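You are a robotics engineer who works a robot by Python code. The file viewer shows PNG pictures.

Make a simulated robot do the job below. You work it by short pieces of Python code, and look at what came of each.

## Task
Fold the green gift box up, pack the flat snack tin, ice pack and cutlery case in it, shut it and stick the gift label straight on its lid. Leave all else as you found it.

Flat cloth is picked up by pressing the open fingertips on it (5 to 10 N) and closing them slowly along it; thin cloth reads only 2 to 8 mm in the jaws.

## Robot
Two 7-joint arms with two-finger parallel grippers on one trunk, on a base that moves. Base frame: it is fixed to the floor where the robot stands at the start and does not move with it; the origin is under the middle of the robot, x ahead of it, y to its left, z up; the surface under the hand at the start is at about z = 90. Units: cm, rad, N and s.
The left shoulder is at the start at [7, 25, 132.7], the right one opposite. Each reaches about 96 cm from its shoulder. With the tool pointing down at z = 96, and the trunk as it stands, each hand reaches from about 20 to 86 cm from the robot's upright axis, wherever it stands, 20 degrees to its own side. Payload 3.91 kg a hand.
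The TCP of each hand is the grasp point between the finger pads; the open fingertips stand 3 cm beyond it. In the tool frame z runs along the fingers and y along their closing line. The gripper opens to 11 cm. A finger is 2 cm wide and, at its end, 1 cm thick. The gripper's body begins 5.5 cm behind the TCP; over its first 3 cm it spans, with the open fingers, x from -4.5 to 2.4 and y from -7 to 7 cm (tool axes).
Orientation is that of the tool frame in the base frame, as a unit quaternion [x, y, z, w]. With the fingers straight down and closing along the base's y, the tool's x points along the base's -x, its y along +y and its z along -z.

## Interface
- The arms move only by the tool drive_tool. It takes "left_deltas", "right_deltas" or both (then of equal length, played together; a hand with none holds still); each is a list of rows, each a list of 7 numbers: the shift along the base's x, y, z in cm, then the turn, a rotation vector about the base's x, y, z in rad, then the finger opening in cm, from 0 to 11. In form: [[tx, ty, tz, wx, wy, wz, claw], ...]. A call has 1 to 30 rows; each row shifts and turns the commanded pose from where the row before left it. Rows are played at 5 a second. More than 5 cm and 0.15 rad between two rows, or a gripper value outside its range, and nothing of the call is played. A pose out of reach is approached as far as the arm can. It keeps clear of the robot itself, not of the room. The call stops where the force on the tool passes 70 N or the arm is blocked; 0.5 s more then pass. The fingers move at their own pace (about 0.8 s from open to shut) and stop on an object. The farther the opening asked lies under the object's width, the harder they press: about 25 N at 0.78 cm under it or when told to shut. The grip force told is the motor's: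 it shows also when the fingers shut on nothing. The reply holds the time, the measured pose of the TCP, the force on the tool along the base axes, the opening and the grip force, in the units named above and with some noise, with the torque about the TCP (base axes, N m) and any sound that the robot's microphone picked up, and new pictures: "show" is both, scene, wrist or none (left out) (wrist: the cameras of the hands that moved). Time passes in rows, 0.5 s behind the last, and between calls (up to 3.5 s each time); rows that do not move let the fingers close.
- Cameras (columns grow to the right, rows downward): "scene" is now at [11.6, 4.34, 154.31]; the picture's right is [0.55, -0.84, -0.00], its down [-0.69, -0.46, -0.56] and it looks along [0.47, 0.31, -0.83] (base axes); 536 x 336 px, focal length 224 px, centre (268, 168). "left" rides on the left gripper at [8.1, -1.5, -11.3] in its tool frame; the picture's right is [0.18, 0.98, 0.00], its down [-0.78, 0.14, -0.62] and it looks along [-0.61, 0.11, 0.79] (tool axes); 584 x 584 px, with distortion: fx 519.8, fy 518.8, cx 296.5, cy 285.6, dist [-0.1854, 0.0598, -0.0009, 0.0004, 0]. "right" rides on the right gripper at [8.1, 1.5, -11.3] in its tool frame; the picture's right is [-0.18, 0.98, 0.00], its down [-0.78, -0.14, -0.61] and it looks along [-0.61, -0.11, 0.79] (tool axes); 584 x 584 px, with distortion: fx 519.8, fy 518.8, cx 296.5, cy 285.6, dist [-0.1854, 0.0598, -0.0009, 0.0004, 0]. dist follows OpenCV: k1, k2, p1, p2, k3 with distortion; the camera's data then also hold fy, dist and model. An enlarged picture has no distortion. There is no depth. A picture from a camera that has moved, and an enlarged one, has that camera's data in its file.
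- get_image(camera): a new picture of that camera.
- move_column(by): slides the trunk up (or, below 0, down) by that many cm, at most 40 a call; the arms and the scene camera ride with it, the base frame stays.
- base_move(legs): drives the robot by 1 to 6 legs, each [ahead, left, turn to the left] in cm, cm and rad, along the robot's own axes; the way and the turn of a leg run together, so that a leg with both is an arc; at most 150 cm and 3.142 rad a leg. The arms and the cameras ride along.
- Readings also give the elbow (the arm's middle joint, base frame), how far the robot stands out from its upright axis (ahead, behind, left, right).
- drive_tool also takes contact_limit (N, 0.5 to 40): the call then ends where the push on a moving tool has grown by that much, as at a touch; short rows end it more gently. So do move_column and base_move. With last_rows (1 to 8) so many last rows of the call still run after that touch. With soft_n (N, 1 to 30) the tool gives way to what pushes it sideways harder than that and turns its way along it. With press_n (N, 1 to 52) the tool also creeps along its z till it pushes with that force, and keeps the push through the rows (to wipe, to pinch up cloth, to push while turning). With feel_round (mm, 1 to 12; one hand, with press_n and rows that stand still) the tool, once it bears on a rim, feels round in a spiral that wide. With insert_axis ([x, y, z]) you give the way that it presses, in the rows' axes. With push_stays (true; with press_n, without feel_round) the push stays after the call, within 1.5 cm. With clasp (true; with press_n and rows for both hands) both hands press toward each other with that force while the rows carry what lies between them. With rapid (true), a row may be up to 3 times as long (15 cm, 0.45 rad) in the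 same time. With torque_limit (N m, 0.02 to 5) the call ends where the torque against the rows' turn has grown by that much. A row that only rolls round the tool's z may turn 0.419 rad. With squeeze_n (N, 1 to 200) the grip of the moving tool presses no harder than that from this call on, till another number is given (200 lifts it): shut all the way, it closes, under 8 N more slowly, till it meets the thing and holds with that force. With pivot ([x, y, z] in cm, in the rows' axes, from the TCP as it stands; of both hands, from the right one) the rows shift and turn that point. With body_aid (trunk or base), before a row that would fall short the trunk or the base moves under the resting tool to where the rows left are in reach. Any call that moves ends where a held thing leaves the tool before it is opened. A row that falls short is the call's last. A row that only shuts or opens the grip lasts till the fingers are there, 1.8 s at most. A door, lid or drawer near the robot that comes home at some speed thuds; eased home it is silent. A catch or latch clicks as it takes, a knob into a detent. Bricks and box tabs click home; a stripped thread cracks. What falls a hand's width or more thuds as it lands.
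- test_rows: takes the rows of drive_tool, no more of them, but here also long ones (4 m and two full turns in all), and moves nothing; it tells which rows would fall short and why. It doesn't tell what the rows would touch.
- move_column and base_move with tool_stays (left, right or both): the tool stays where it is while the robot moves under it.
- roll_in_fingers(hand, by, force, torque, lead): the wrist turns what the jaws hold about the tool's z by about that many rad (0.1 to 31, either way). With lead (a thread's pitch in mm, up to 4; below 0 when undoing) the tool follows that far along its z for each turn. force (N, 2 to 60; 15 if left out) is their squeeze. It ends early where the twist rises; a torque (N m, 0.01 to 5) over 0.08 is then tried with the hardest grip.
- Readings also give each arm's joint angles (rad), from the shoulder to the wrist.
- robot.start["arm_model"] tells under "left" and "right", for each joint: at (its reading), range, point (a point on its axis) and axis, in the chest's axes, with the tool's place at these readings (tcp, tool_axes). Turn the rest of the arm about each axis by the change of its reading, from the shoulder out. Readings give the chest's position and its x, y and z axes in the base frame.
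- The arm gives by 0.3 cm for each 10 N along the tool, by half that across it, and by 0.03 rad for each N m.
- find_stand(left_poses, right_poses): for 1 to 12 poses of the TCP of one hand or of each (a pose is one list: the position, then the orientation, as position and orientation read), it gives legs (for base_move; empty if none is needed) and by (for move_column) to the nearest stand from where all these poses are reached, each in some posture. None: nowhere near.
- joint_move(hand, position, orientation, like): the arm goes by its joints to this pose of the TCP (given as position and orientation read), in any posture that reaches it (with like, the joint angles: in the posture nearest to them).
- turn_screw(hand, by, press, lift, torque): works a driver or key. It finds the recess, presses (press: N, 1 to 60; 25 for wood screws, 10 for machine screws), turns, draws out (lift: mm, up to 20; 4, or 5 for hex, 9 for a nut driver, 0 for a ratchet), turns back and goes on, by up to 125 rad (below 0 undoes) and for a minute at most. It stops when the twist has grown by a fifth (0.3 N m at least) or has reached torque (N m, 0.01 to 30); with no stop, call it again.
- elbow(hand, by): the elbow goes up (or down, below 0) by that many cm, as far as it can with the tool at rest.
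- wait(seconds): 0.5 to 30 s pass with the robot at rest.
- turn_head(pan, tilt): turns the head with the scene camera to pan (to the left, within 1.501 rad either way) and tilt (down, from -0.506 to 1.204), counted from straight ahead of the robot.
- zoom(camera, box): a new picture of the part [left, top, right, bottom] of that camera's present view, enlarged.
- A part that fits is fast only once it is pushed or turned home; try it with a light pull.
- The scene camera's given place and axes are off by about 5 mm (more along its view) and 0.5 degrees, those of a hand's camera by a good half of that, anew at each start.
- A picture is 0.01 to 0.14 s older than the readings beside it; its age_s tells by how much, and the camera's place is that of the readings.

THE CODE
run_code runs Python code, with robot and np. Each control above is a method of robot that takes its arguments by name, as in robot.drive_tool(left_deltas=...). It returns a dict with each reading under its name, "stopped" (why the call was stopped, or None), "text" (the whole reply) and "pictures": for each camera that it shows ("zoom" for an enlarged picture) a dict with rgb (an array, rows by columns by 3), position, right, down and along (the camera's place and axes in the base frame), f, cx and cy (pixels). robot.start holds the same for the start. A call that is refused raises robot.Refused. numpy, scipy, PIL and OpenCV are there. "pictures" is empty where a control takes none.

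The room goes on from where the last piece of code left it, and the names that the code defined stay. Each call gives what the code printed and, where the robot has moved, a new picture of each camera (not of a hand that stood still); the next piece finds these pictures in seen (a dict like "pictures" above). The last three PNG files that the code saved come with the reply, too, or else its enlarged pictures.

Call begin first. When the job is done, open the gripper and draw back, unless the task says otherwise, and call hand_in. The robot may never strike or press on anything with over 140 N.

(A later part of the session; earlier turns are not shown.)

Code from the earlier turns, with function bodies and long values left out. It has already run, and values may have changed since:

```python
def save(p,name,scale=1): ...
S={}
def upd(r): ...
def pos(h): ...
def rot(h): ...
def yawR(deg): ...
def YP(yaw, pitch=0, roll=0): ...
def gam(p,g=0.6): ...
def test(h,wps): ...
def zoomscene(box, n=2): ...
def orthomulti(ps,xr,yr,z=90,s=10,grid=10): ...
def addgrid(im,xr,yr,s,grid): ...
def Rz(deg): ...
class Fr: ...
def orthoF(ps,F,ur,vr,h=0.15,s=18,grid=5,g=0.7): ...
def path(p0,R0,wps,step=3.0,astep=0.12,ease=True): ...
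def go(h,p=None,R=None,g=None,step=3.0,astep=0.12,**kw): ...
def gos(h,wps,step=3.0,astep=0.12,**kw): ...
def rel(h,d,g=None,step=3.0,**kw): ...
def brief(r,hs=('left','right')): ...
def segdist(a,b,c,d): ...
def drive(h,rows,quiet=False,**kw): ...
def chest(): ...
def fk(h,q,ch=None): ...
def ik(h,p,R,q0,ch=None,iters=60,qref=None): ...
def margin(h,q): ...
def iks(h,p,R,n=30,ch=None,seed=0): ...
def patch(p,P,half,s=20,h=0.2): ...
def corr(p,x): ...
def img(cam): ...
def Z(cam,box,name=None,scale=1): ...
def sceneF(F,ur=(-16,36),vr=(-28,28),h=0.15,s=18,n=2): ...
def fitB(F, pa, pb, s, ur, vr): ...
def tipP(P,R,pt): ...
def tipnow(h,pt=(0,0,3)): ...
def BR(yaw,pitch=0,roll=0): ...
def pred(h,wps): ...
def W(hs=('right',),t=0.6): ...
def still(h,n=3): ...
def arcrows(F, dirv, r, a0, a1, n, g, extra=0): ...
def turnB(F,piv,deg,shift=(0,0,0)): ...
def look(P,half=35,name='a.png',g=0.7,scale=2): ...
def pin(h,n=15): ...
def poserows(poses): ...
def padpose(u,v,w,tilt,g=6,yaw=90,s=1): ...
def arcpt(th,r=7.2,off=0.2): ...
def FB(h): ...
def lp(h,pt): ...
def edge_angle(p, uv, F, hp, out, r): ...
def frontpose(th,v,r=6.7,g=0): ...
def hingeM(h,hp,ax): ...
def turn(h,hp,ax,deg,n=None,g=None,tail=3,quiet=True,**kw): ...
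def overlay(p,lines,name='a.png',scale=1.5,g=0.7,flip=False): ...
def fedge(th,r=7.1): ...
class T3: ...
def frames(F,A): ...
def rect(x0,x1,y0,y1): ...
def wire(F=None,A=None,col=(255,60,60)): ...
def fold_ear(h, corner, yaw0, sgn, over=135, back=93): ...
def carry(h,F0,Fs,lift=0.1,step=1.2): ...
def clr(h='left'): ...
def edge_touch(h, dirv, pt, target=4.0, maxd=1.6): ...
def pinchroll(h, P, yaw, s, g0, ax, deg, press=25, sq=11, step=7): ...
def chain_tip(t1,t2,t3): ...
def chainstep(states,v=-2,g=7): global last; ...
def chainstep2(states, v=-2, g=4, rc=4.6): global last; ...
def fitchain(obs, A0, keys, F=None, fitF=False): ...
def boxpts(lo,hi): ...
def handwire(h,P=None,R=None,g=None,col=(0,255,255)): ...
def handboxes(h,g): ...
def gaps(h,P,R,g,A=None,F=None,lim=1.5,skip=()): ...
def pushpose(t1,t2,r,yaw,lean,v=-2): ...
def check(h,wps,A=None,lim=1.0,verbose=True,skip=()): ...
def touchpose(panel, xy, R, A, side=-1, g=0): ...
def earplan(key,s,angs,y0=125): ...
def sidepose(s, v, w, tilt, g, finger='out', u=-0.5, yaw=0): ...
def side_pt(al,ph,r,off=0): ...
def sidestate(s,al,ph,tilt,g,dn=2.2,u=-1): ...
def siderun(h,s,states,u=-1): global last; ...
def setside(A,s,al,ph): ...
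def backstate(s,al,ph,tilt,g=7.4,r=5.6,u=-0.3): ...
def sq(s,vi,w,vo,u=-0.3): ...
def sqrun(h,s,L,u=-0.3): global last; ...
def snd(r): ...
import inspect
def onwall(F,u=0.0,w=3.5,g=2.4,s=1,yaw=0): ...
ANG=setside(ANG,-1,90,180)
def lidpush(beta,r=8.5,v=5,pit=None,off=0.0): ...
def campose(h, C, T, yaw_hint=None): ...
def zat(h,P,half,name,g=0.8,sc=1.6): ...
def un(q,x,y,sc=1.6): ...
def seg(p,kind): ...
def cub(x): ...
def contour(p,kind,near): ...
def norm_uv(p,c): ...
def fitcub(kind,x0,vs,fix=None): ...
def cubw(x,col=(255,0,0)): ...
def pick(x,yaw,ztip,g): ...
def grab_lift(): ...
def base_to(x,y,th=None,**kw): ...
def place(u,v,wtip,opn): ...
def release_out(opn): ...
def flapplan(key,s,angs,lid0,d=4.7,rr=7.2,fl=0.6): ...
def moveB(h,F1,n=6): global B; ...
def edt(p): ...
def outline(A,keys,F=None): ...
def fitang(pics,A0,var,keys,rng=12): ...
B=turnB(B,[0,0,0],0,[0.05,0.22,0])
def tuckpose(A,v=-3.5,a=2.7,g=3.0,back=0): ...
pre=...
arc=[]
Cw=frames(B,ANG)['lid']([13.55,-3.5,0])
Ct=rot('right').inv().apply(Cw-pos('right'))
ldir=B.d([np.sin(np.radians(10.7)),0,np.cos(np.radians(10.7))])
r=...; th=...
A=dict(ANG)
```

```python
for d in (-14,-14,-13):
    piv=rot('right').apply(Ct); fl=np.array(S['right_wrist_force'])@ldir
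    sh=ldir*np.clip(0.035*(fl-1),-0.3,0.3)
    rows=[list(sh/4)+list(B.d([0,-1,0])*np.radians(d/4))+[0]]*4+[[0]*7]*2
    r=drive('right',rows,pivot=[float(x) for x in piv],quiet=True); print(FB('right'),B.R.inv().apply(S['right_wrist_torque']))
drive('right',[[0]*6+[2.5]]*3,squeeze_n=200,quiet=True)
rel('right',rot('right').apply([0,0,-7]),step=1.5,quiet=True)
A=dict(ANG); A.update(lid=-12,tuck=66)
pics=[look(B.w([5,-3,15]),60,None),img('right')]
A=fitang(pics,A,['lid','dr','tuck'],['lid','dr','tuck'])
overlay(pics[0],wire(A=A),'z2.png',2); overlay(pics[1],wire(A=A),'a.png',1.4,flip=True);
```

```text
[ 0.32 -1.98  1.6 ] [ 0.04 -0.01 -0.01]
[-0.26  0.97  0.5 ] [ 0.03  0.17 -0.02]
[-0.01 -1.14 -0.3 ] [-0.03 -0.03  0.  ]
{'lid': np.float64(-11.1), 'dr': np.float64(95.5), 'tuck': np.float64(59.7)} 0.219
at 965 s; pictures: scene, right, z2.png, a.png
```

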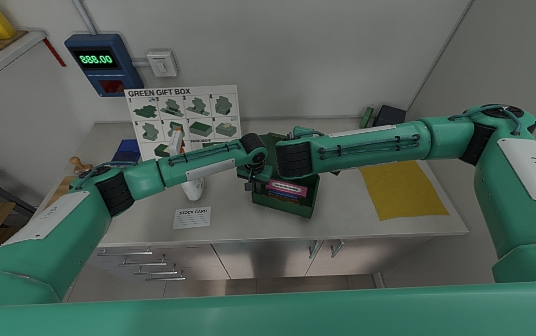

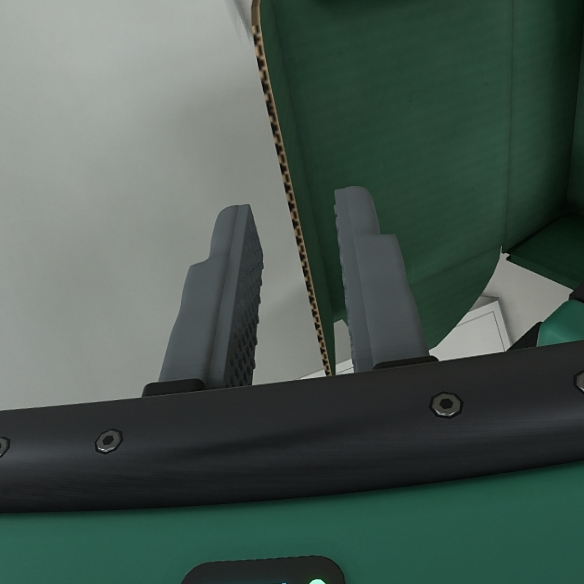

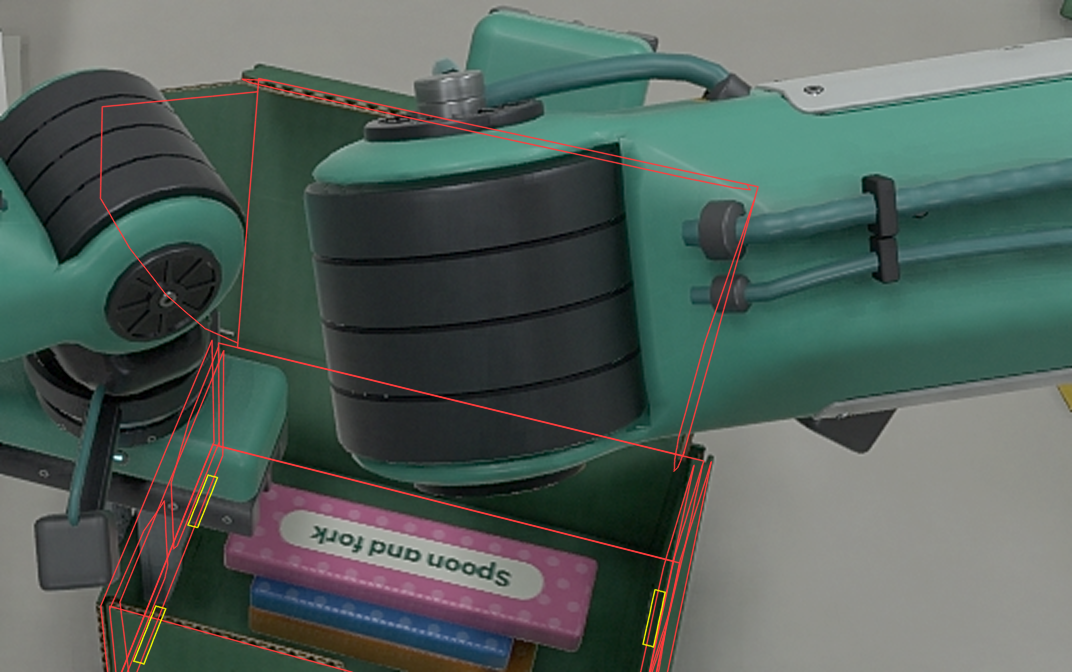

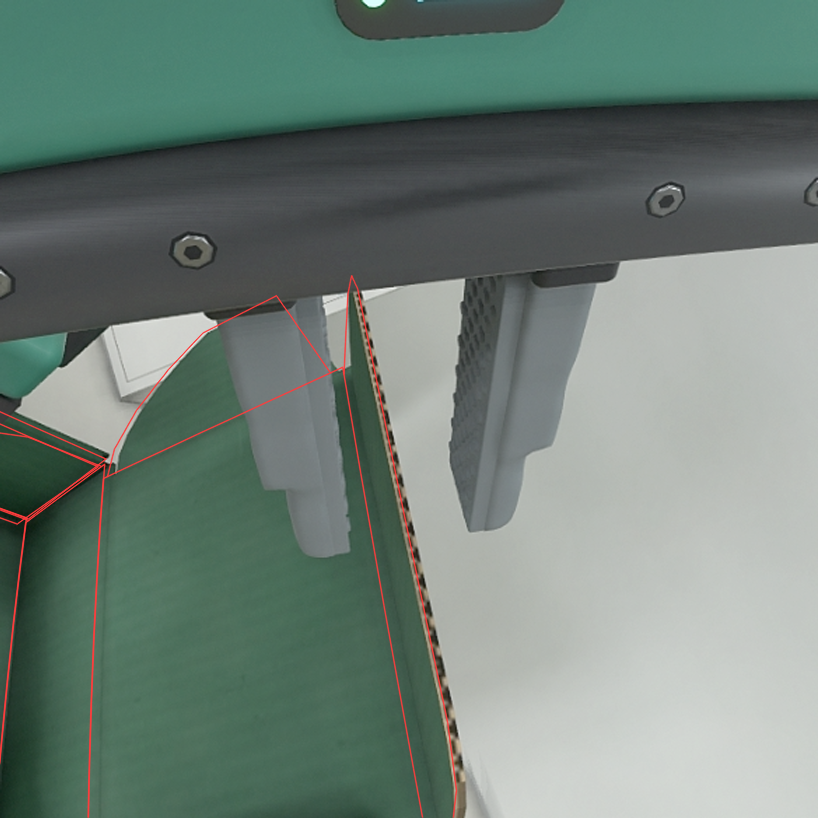

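```python
src=inspect.getsource(frames).replace("f['back'].sub([7.3,0,0]","f['back'].sub([7.5,0,0]"); exec(src,globals())
ANG.update(lid=-11,tuck=61,dr=91)
wr=[(np.array([36,10,120.]),YP(60,0,-20),2.5),(np.array([30,4,114.]),YP(45,15),2.5)]
c=check('right',wr); pred('right',wr)
F1=Fr(46,16.5,45)
B0=B; B=F1
pe=flapplan('dl',1,[-25,0,15,30,45,60,75,90,100,110,120,130,139],-11)
pred('left',[(pe[0][0]+B.d([-5,6,6]),BR(-100,42),0)]+pe[::4])
RH=BR(0,20); PH=tipP(B.w([-3.2,-10.45,3.6]),RH,(0,0,3)); print(gaps('right',PH,RH,2.4)); pred('right',wr+[(PH,RH,2.4)])
B=B0
```

```text
check right ikerr 0.0 elbow y -29 bottle 40 {}
 pred right err 0.00 q [ 1.34  0.97 -1.42  2.32  1.11 -1.75  0.33] elbow [ 23. -23. 136.] wrist [ 30.  13. 138.] bottle 56.7
 pred right err 0.00 q [ 1.1   1.39 -1.38  2.4   1.22 -1.2   0.33] elbow [  8. -31. 137.] wrist [ 27.   1. 132.] bottle 67.8
0 {'fin-1/dl': 0.4}
15 {'fin-1/dl': 0.8}
139 {'xbox/tuck': 1.0}
 pred left err 0.00 q [ 1.02  0.69 -1.41  2.13  0.82 -0.94  0.45] elbow [ 18.  83. 125.] wrist [ 29.  48. 126.] bottle 24.2
 pred left err 0.00 q [ 1.08  0.62 -1.54  1.69  1.64 -0.54 -0.64] elbow [ 21.  81. 126.] wrist [ 41.  51. 118.] bottle 12.7
 pred left err 0.00 q [ 1.07  0.54 -1.57  1.95  0.8  -0.75  0.39] elbow [ 22.  78. 124.] wrist [ 32.  43. 121.] bottle 21.5
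 pred left err 0.00 q [ 1.03  0.37 -1.49  1.9   0.62 -1.08  0.74] elbow [ 24.  72. 122.] wrist [ 32.  36. 123.] bottle 22.0
 pred left err 0.00 q [ 1.03  0.29 -1.45  1.8   0.58 -1.17  0.85] elbow [ 25.  69. 122.] wrist [ 34.  33. 123.] bottle 21.2
{'fin1/front': 1.0, 'fin-1/front': 1.5, 'tip1/fr': 1.1, 'fin1/fr': 1.0, 'tip-1/fr': 1.0, 'fin-1/fr': 1.0, 'tip1/sr': 1.3, 'fin1/sr': 1.3, 'tip-1/sr': 0.8, 'fin-1/sr': 0.7, 'tip1/sr2': 0.7, 'fin1/sr2': 0.7, 'tip-1/sr2': 1.4, 'fin-1/sr2': 1.4}
 pred right err 0.00 q [ 1.34  0.97 -1.42  2.32  1.11 -1.75  0.33] elbow [ 23. -23. 136.] wrist [ 30.  13. 138.] bottle 56.7
 pred right err 0.00 q [ 1.1   1.39 -1.38  2.4   1.22 -1.2   0.33] elbow [  8. -31. 137.] wrist [ 27.   1. 132.] bottle 67.8
 pred right err 0.00 q [ 0.98  0.93 -1.46  1.61  1.19 -0.88  0.02] elbow [ 20. -22. 127.] wrist [ 46.   2. 114.] bottle 61.5
at 965 s; pictures: none, as the robot has not moved
```

```python
wr=[(np.array([40,8,122.]),YP(60,0,-20),2.4),(np.array([44,0,115.]),YP(45,10),2.4)]
c=check('right',wr)
if c[1]>-30 and not c[3]:
    r=gos('right',wr)
    ok=moveB('left',F1,10)
    if ok:
        PH=tipP(B.w([-3.2,-10.45,3.6]),RH,(0,0,3))
        wr=[(PH+[0,0,7]+B.d([-2,0,0]),RH,2.6),(PH,RH,2.6)]
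        c=check('right',wr); r=gos('right',wr[:1])
overlay(look(B.w([3,0,12]),65,None),wire(),'z2.png',2); overlay(img('right'),wire(),'a.png',1.4,flip=True);
```

```text
check right ikerr 0.0 elbow y -26 bottle 40 {}
t=967.6 stop=None
 right p=[ 43.7   -0.04 114.93] z=[ 0.13  0.12 -0.98] y=[-0.7   0.71 -0.01] F=[0.0, -0.3, -0.1] T=[0.0, 0.0, 0.01] w=2.43 g=0.0 el=[ 14. -28. 137.]
check left ikerr 0.0 elbow y 57 bottle 13 {}
t=974.8 stop=None
 left p=[36.23 21.28 97.32] z=[ 0. -0. -1.] y=[-0.71  0.71 -0.  ] F=[-0.2, 1.2, 5.7] T=[0.01, 0.06, -0.05] w=0.87 g=25.3 el=[ 22.  56. 115.]
[ 0.57  2.12 10.6 ]
check right ikerr 0.0 elbow y -26 bottle 57 {'tip-1/sr': 0.9, 'tip1/sr2': 0.8, 'fin-1/sr': 0.9, 'fin1/sr2': 0.8, 'fin1/front': 1.0}
t=977.3 stop=None
 right p=[ 49.22   4.46 103.7 ] z=[ 0.24  0.24 -0.94] y=[-0.71  0.71  0.  ] F=[0.1, -0.3, 0.3] T=[-0.01, 0.01, -0.02] w=2.58 g=0.0 el=[ 18. -25. 131.]
at 977 s; pictures: scene, right, left, z2.png, a.png
```

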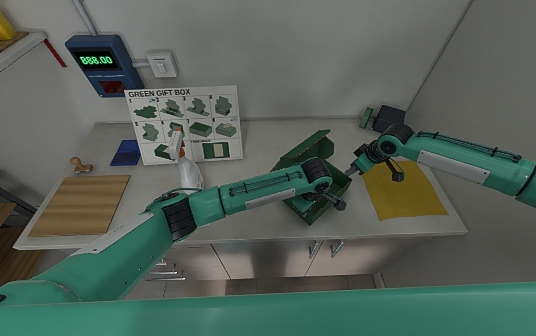

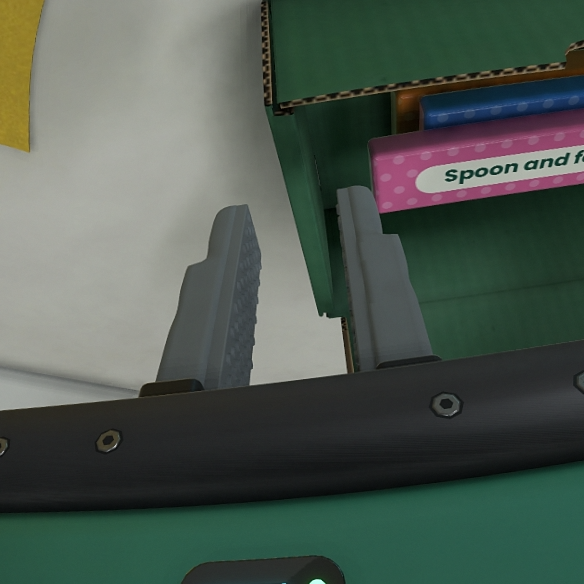

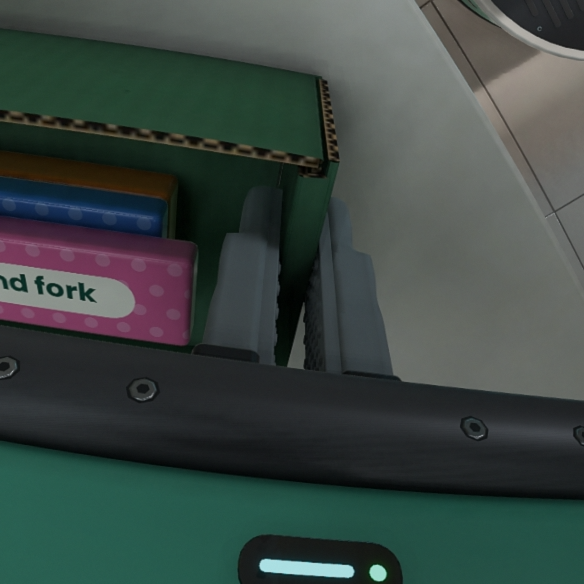

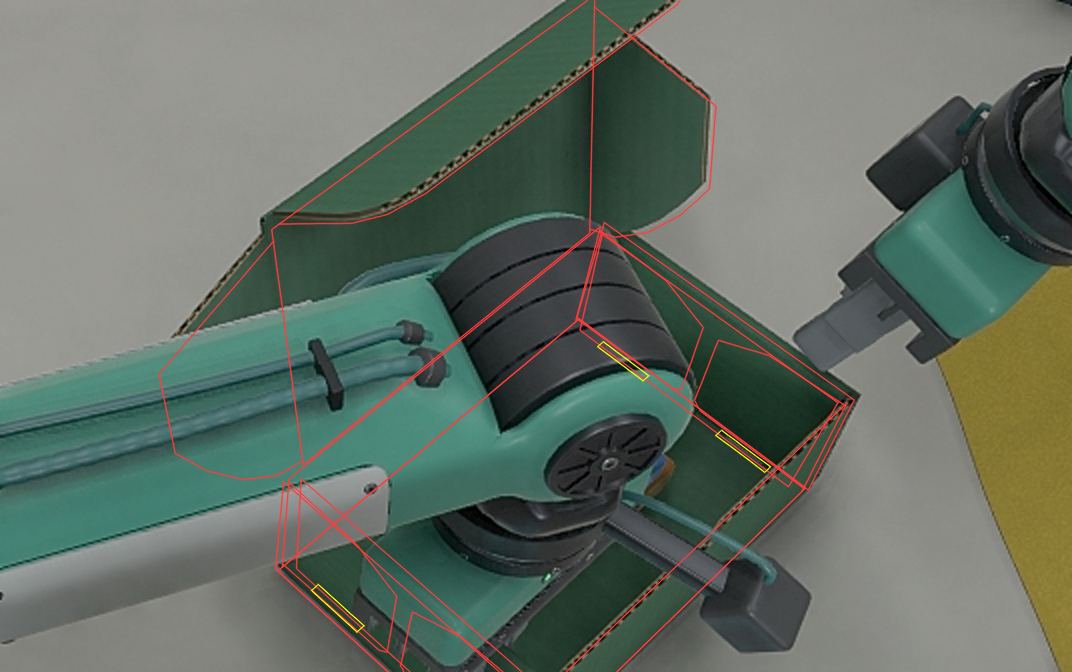

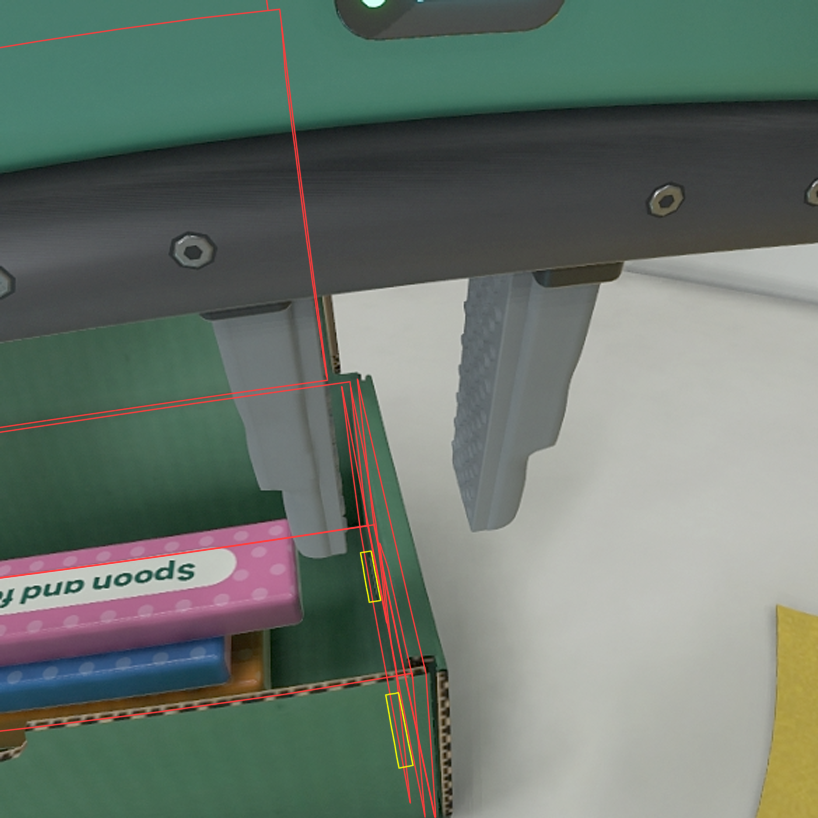

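```python
r=gos('right',[(PH+B.d([0,-0.15,0]),RH,2.6)],step=1.5,quiet=True); print(FB('right'))
drive('left',[[0,0,0.3,0,0,0,0]]+[[0]*6+[2.6]]*3,squeeze_n=200,quiet=True)
r=drive('right',[[0]*7]*4,squeeze_n=25); print(lp('right',(0,0,3)),FB('right'))
drive('right',[[0,0,-0.15,0,0,0,0]]+[[0]*7]*2,quiet=True); print(FB('right'))
angs=[-25,0,15,30,45,60,75,90]
pe=flapplan('dl',1,angs,-11,d=4.7,rr=7.2,fl=0.6)
pre=[(B.w([-5,11,13]),BR(0,5),2.6),(B.w([-4,21,18]),BR(-50,25),0),(pe[0][0]+B.d([-5,6,5]),BR(-100,42),0),(pe[0][0]+B.d([0.5,3,2]),pe[0][1],0),pe[0]]
c=check('left',pre); test('left',pre+pe)
```

```text
[ 0.35  1.34 -0.3 ]
t=981.5 stop=None
 right p=[50.49  6.16 96.23] z=[ 0.24  0.25 -0.94] y=[-0.71  0.7   0.  ] F=[0.4, -0.6, -0.3] T=[-0.06, 0.01, -0.05] w=0.87 g=25.0 el=[ 20. -22. 127.]
[ -3.1  -10.48   3.41] [-0.14 -0.71 -0.3 ]
[-0.71 -0.14  5.6 ]
0 {'fin-1/dl': 0.4}
15 {'fin-1/dl': 0.8}
check left ikerr 0.0 elbow y 56 bottle 10 {'tip1/sl': 0.9, 'tip-1/sl2': 0.6, 'fin-1/sl2': 0.9, 'tip-1/fl': 0.9}
every row is in reach
at 982 s; pictures: scene, right, left
```

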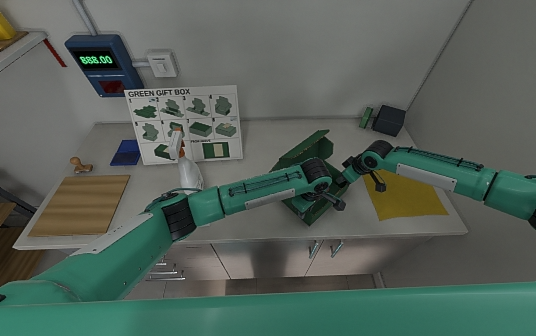

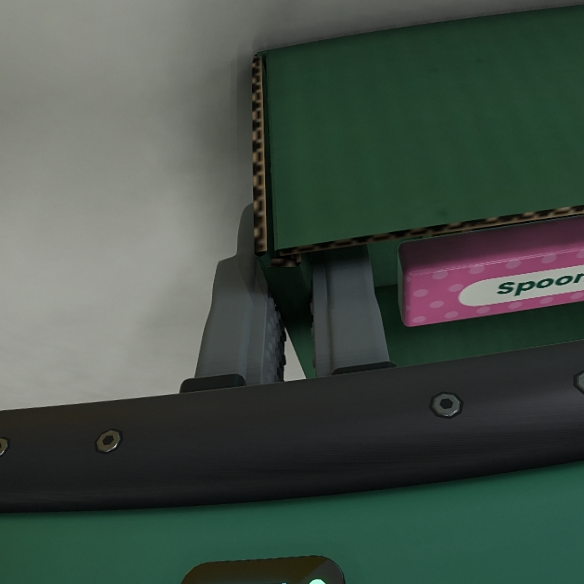

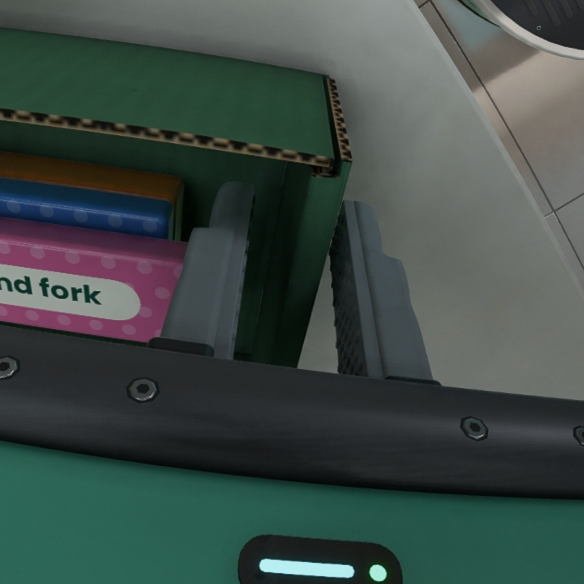

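```python
gos('left',[(B.w([-3.8,10.5,12.5]),BR(0,2),2.6),(B.w([-4,22,18]),BR(-50,25),0)],quiet=True)
ok=moveB('right',Fr(47,15,55),3)
pe=flapplan('dl',1,angs,-11,d=4.7,rr=7.2,fl=0.6)
pre=[(pe[0][0]+B.d([-5,6,5]),BR(-100,42),0),(pe[0][0]+B.d([0.5,3,2]),pe[0][1],0),pe[0]]
c=check('left',pre); test('left',pre+pe)
if ok and c[2]>12 and c[0]<0.3 and all(v>0.3 for v in c[3].values()):
    r=gos('left',pre); print(clr())
overlay(look(B.w([3,0,12]),65,None),wire(),'z2.png',2); overlay(img('left'),wire(),'a.png',1.4,flip=True);
```

```text
check right ikerr 0.0 elbow y -20 bottle 57 {}
t=987.2 stop=None
 right p=[53.    5.63 96.32] z=[ 0.19  0.28 -0.94] y=[-0.82  0.57  0.  ] F=[-0.3, 0.5, 6.4] T=[0.21, -0.18, 0.02] w=0.87 g=25.1 el=[ 22. -21. 127.]
[-1.17  3.94 10.1 ]
0 {'fin-1/dl': 0.4}
15 {'fin-1/dl': 0.8}
check left ikerr 0.0 elbow y 69 bottle 14 {}
every row is in reach
t=991.8 stop=None
 left p=[ 41.84  34.47 105.89] z=[ 0.31 -0.73 -0.62] y=[0.92 0.39 0.  ] F=[0.5, 0.2, 0.3] T=[-0.02, -0.02, 0.02] w=0.00 g=19.8 el=[ 25.  79. 134.]
(13.9, 16.7)
at 992 s; pictures: scene, right, left, z2.png, a.png
```

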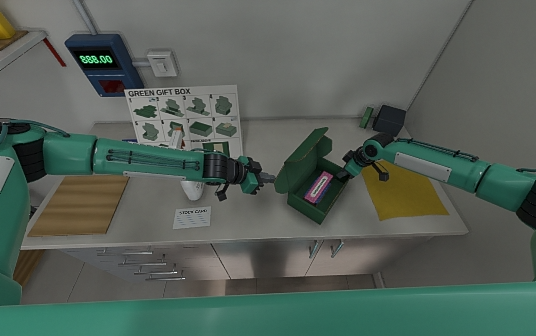

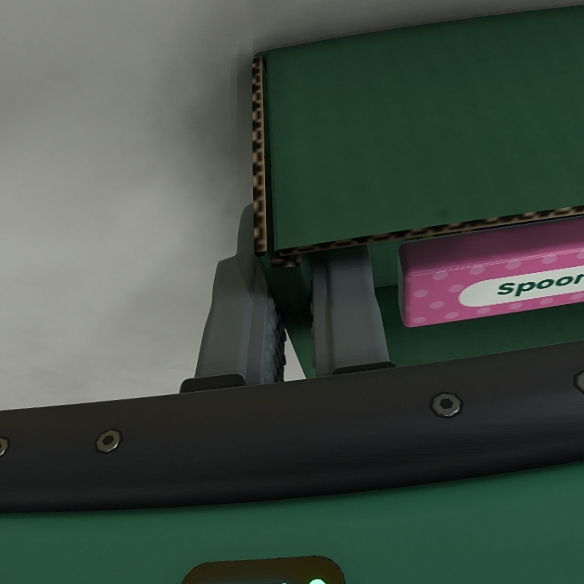

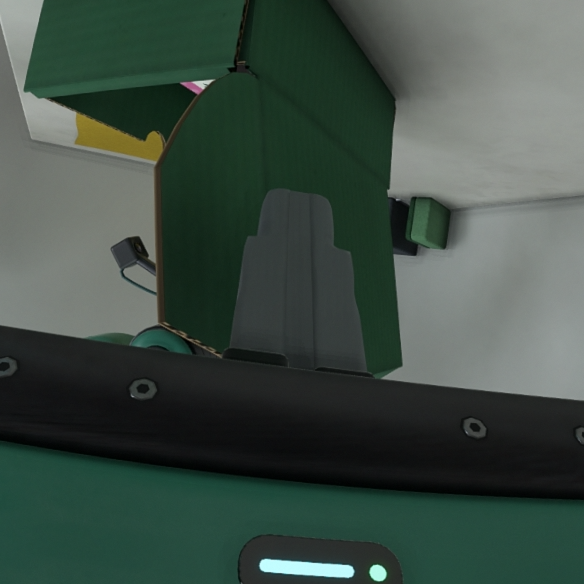

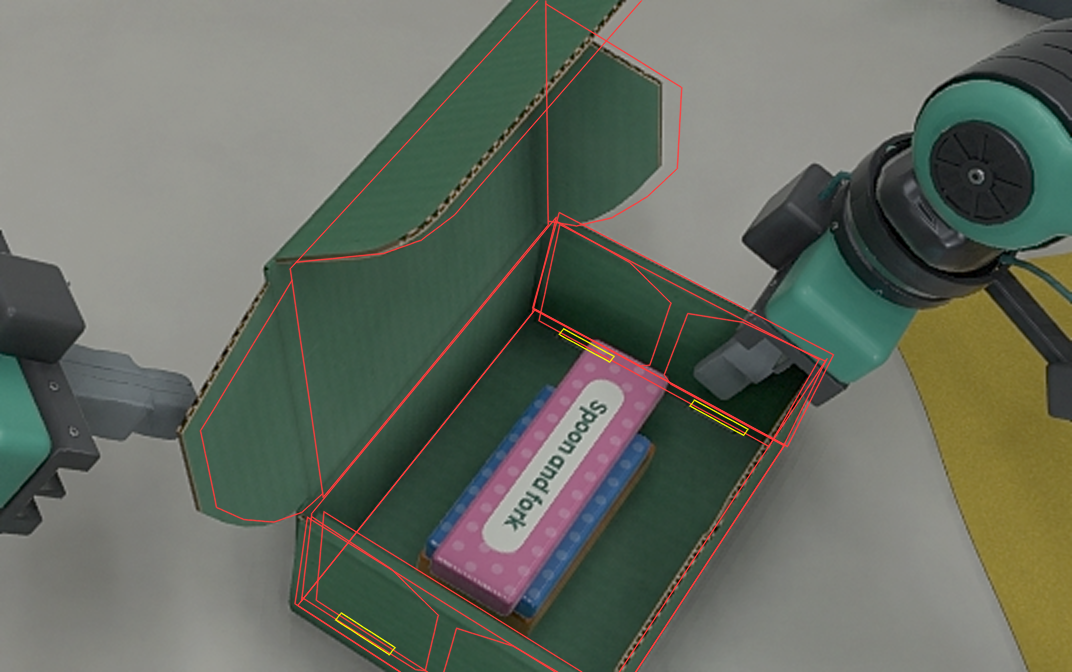

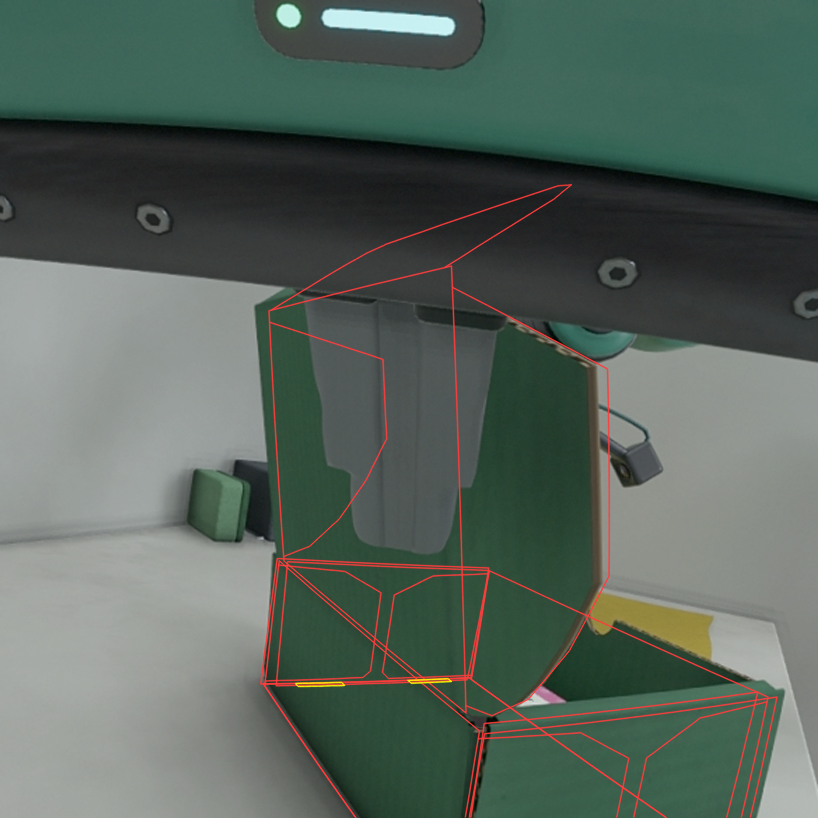

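```python
r=drive('left',poserows(pe[:5])+still('left',1),quiet=True); print(FB('left'),FB('right'))
if not r['bad'] and np.linalg.norm(FB('left'))<7:
    r=drive('left',poserows(pe[4:])+still('left',2),quiet=True); print(FB('left'),FB('right'))
    rel('left',B.d([-1.2,5.5,0.5]),step=0.8,quiet=True)
A=dict(ANG); A.update(lid=2,dl=54)
pics=[look(B.w([3,3,15]),65,None),img('left')]
A=fitang(pics,A,['lid','dl','tuck'],['lid','dl','tuck'])
overlay(pics[0],wire(A=A),'z2.png',2); overlay(pics[1],wire(A=A),'a.png',1.4,flip=True);
```

```text
[1.94 2.46 0.  ] [-1.43  0.83  9.1 ]
[0.45 3.37 0.4 ] [-0.55 -2.7   8.4 ]
{'lid': np.float64(5.7), 'dl': np.float64(53.4), 'tuck': np.float64(65.3)} 0.241
at 996 s; pictures: scene, left, z2.png, a.png
```

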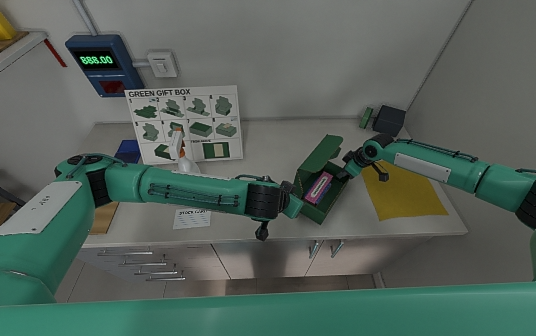

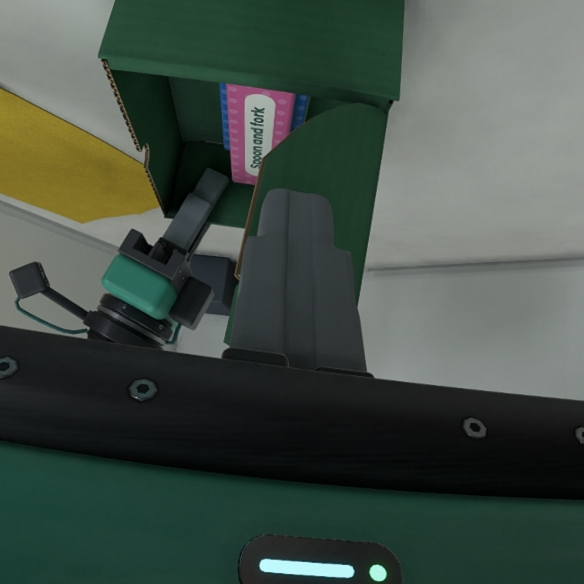

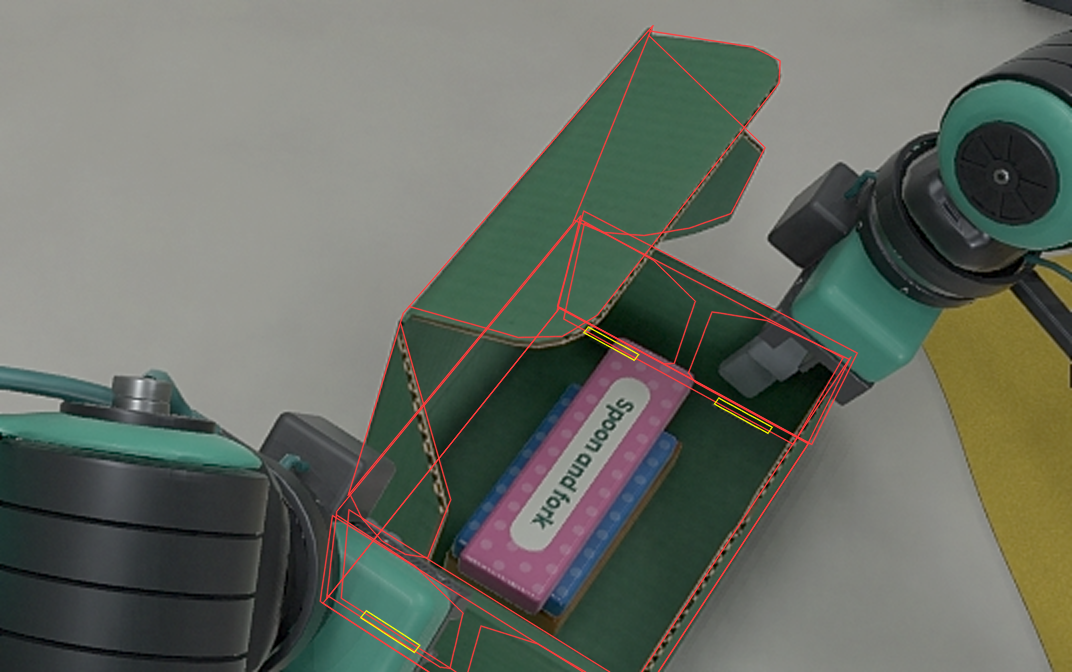

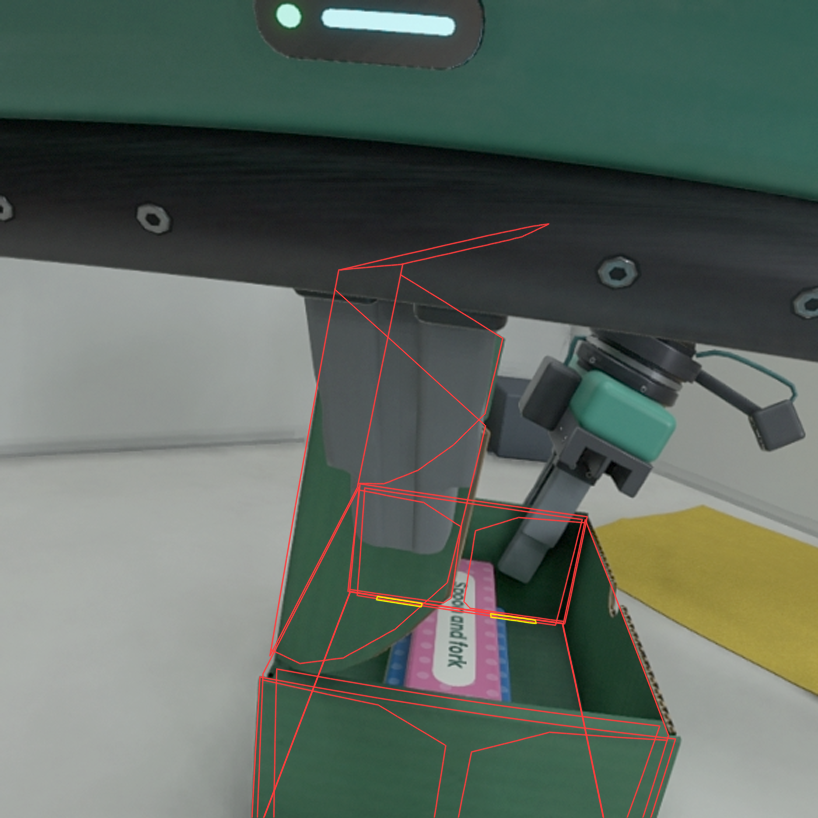

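```python
ANG.update(lid=5.7,dl=52,tuck=64)
def flapplan(key,s,angs,lid0,d=4.7,rr=7.2,fl=0.6,pe=48):
    out=[]
    for e in angs:
        A=dict(ANG); A[key]=e; A['lid']=lid0+fl*np.interp(e,[0,20,40,60,90,110,130,150],[0,15,25,18,5,-5,-13,-18])
        yaw=np.interp(e,[0,50,90,135],[122,105,92,80])*-s; pit=np.interp(e,[0,70,135],[52,44,pe])
        p=touchpose(key,(d,-s*rr),BR(yaw,pit),A); A[key]=max(e,0); out.append(p)
        g={k:v for k,v in gaps('left' if s>0 else 'right',*p,A=A,lim=1.0).items() if not k.endswith('/'+key) or k[:3] not in('tip',)}
        if g: print(e,g)
    return out
pe=flapplan('dl',1,[40,54,70,85,100,110,120,128,134,138],5,d=4.6,rr=7.4,fl=0.3,pe=52)
c=check('left',pe,lim=-5); test('left',pe)
if c[0]<0.3:
    r=gos('left',[pe[0]],quiet=True)
    r=drive('left',poserows(pe)+still('left',2),quiet=True); print(FB('left'),FB('right'))
    A=dict(ANG); A.update(lid=0,dl=135); pics=[look(B.w([3,3,15]),65,None),img('left')]
    A=fitang(pics,A,['lid','dl','tuck'],['lid','dl','tuck']); overlay(pics[1],wire(A=A),'b.png',1.4,flip=True)
    r=drive('left',poserows(pe[:1:-1])+still('left',3),quiet=True); print(FB('left'))
    A=dict(A); A.update(dl=90)
    pics=[look(B.w([3,3,15]),65,None),img('left')]
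    A=fitang(pics,A,['lid','dl','tuck'],['lid','dl','tuck'])
    overlay(pics[0],wire(A=A),'z2.png',2); overlay(pics[1],wire(A=A),'a.png',1.4,flip=True);
```

```text
check left ikerr 0.0 elbow y 67 bottle 19 {}
every row is in reach
[-0.12  4.19  1.1 ] [ 0.51 -2.82  7.  ]
{'lid': np.float64(1.6), 'dl': np.float64(135.3), 'tuck': np.float64(68.0)} 0.192
[-0.41 -0.29  0.1 ]
{'lid': np.float64(2.2), 'dl': np.float64(86.9), 'tuck': np.float64(64.2)} 0.224
at 1002 s; pictures: scene, left, b.png, z2.png, a.png
```

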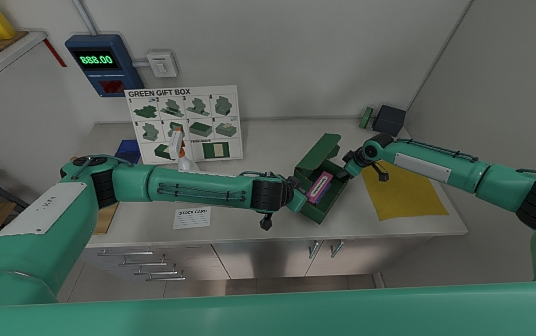

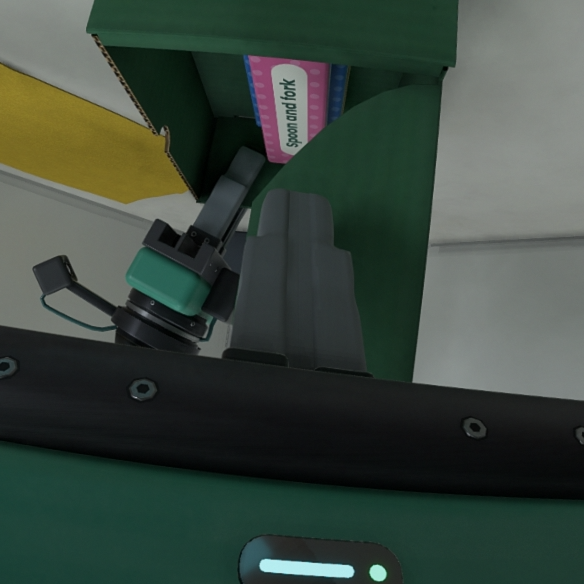

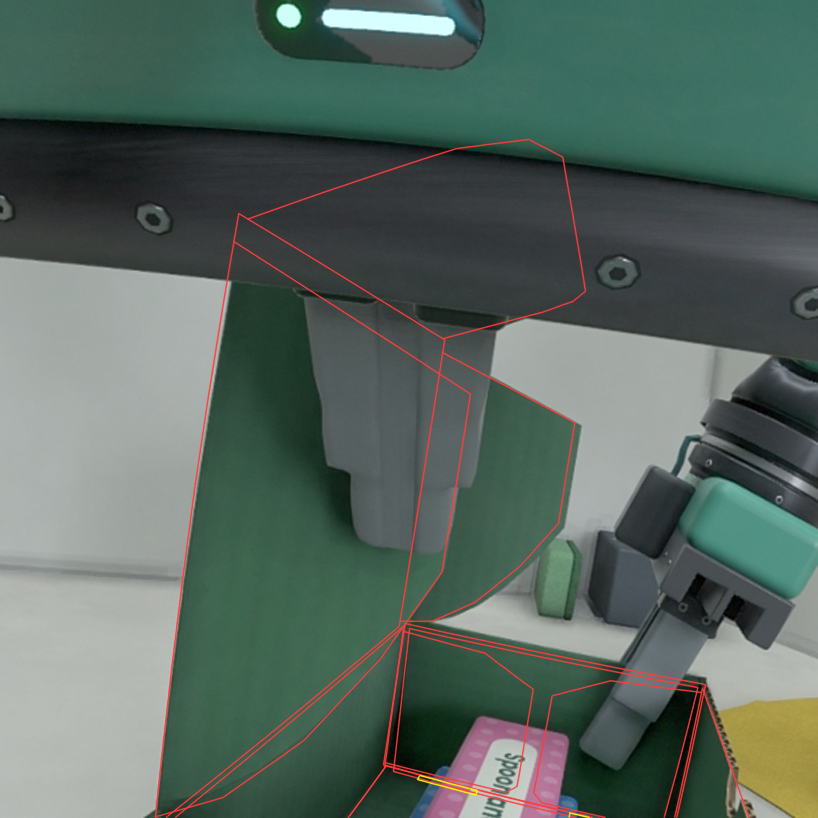

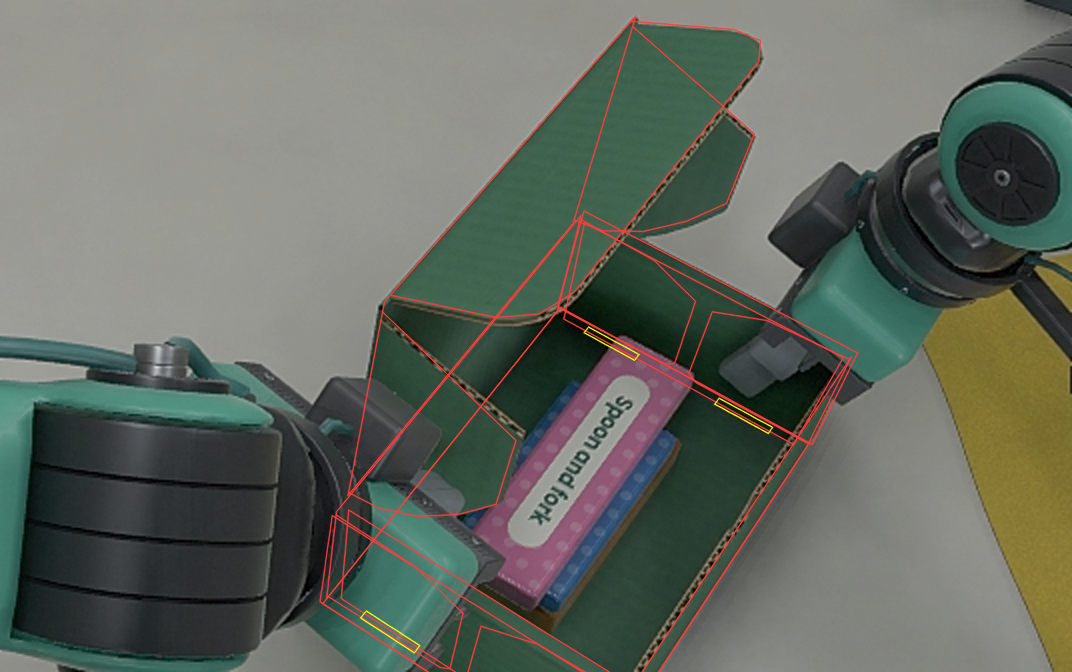

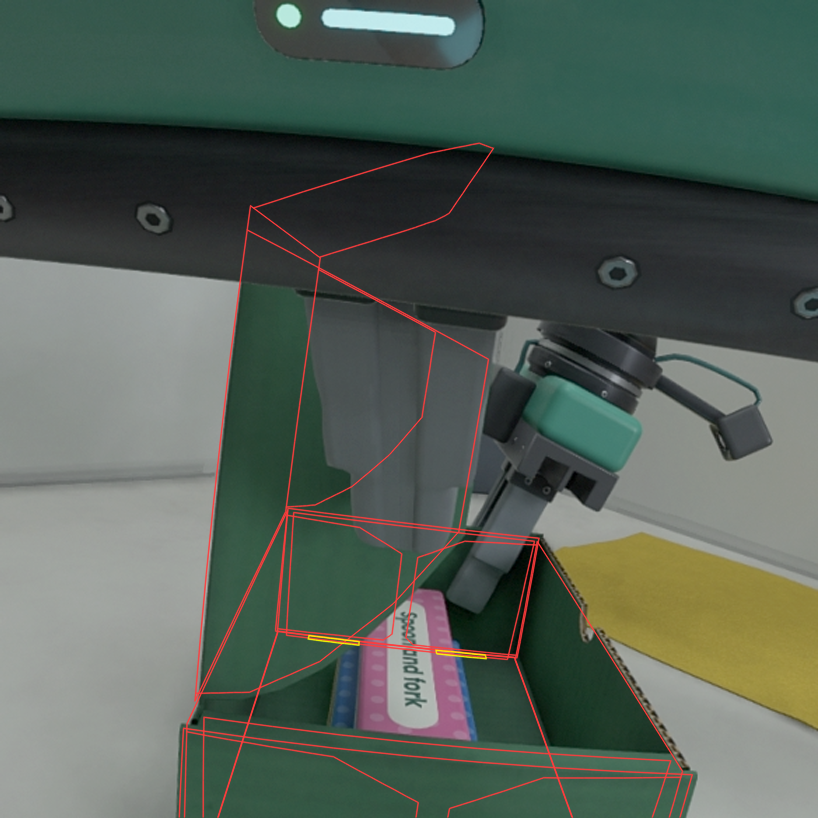

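```python
pe=flapplan('dl',1,[70,85,100,110,120,128,134,138,142],5,d=4.6,rr=7.4,fl=0.3,pe=52)
r=drive('left',poserows(pe)+still('left',2),quiet=True); print(FB('left'),FB('right'))
r=drive('left',poserows(pe[::-1])+still('left',1),quiet=True)
ANG.update(lid=1.5,dl=92,tuck=64)
R=BR(0,20); C=B.w([-20,9.6,24]); P=C-R.apply([8.1,-1.5,-11.3])
wl=[(pos('left')+B.d([-4,4,2]),BR(-60,35),6),(P,R,9)]
c=check('left',wl); print(B.l(P)); test('left',wl)
if c[0]<0.3 and not c[3]:
    gos('left',wl)
    q=zat('left',B.w([2,9.6,11]),110,None); print(B.l(q['position']))
    overlay(q,wire(),'a.png',1.5,flip=True); save(np.ascontiguousarray(np.rot90(gam(q,0.6),2)),'b.png',1.5)
```

```text
[-1.26  3.02 -0.9 ] [ 0.19 -2.19  7.4 ]
check left ikerr 0.0 elbow y 47 bottle 19 {}
[-8.52 11.1  16.15]
every row is in reach
t=1010.6 stop=None
 left p=[ 33.03  14.44 106.2 ] z=[ 0.2   0.28 -0.94] y=[-0.82  0.58 -0.  ] F=[0.2, -0.9, -0.6] T=[0.03, 0.02, 0.01] w=8.99 g=0.1 el=[ 23.  46. 119.]
[-19.94  10.11  23.78]
at 1011 s; pictures: scene, left, a.png, b.png
```

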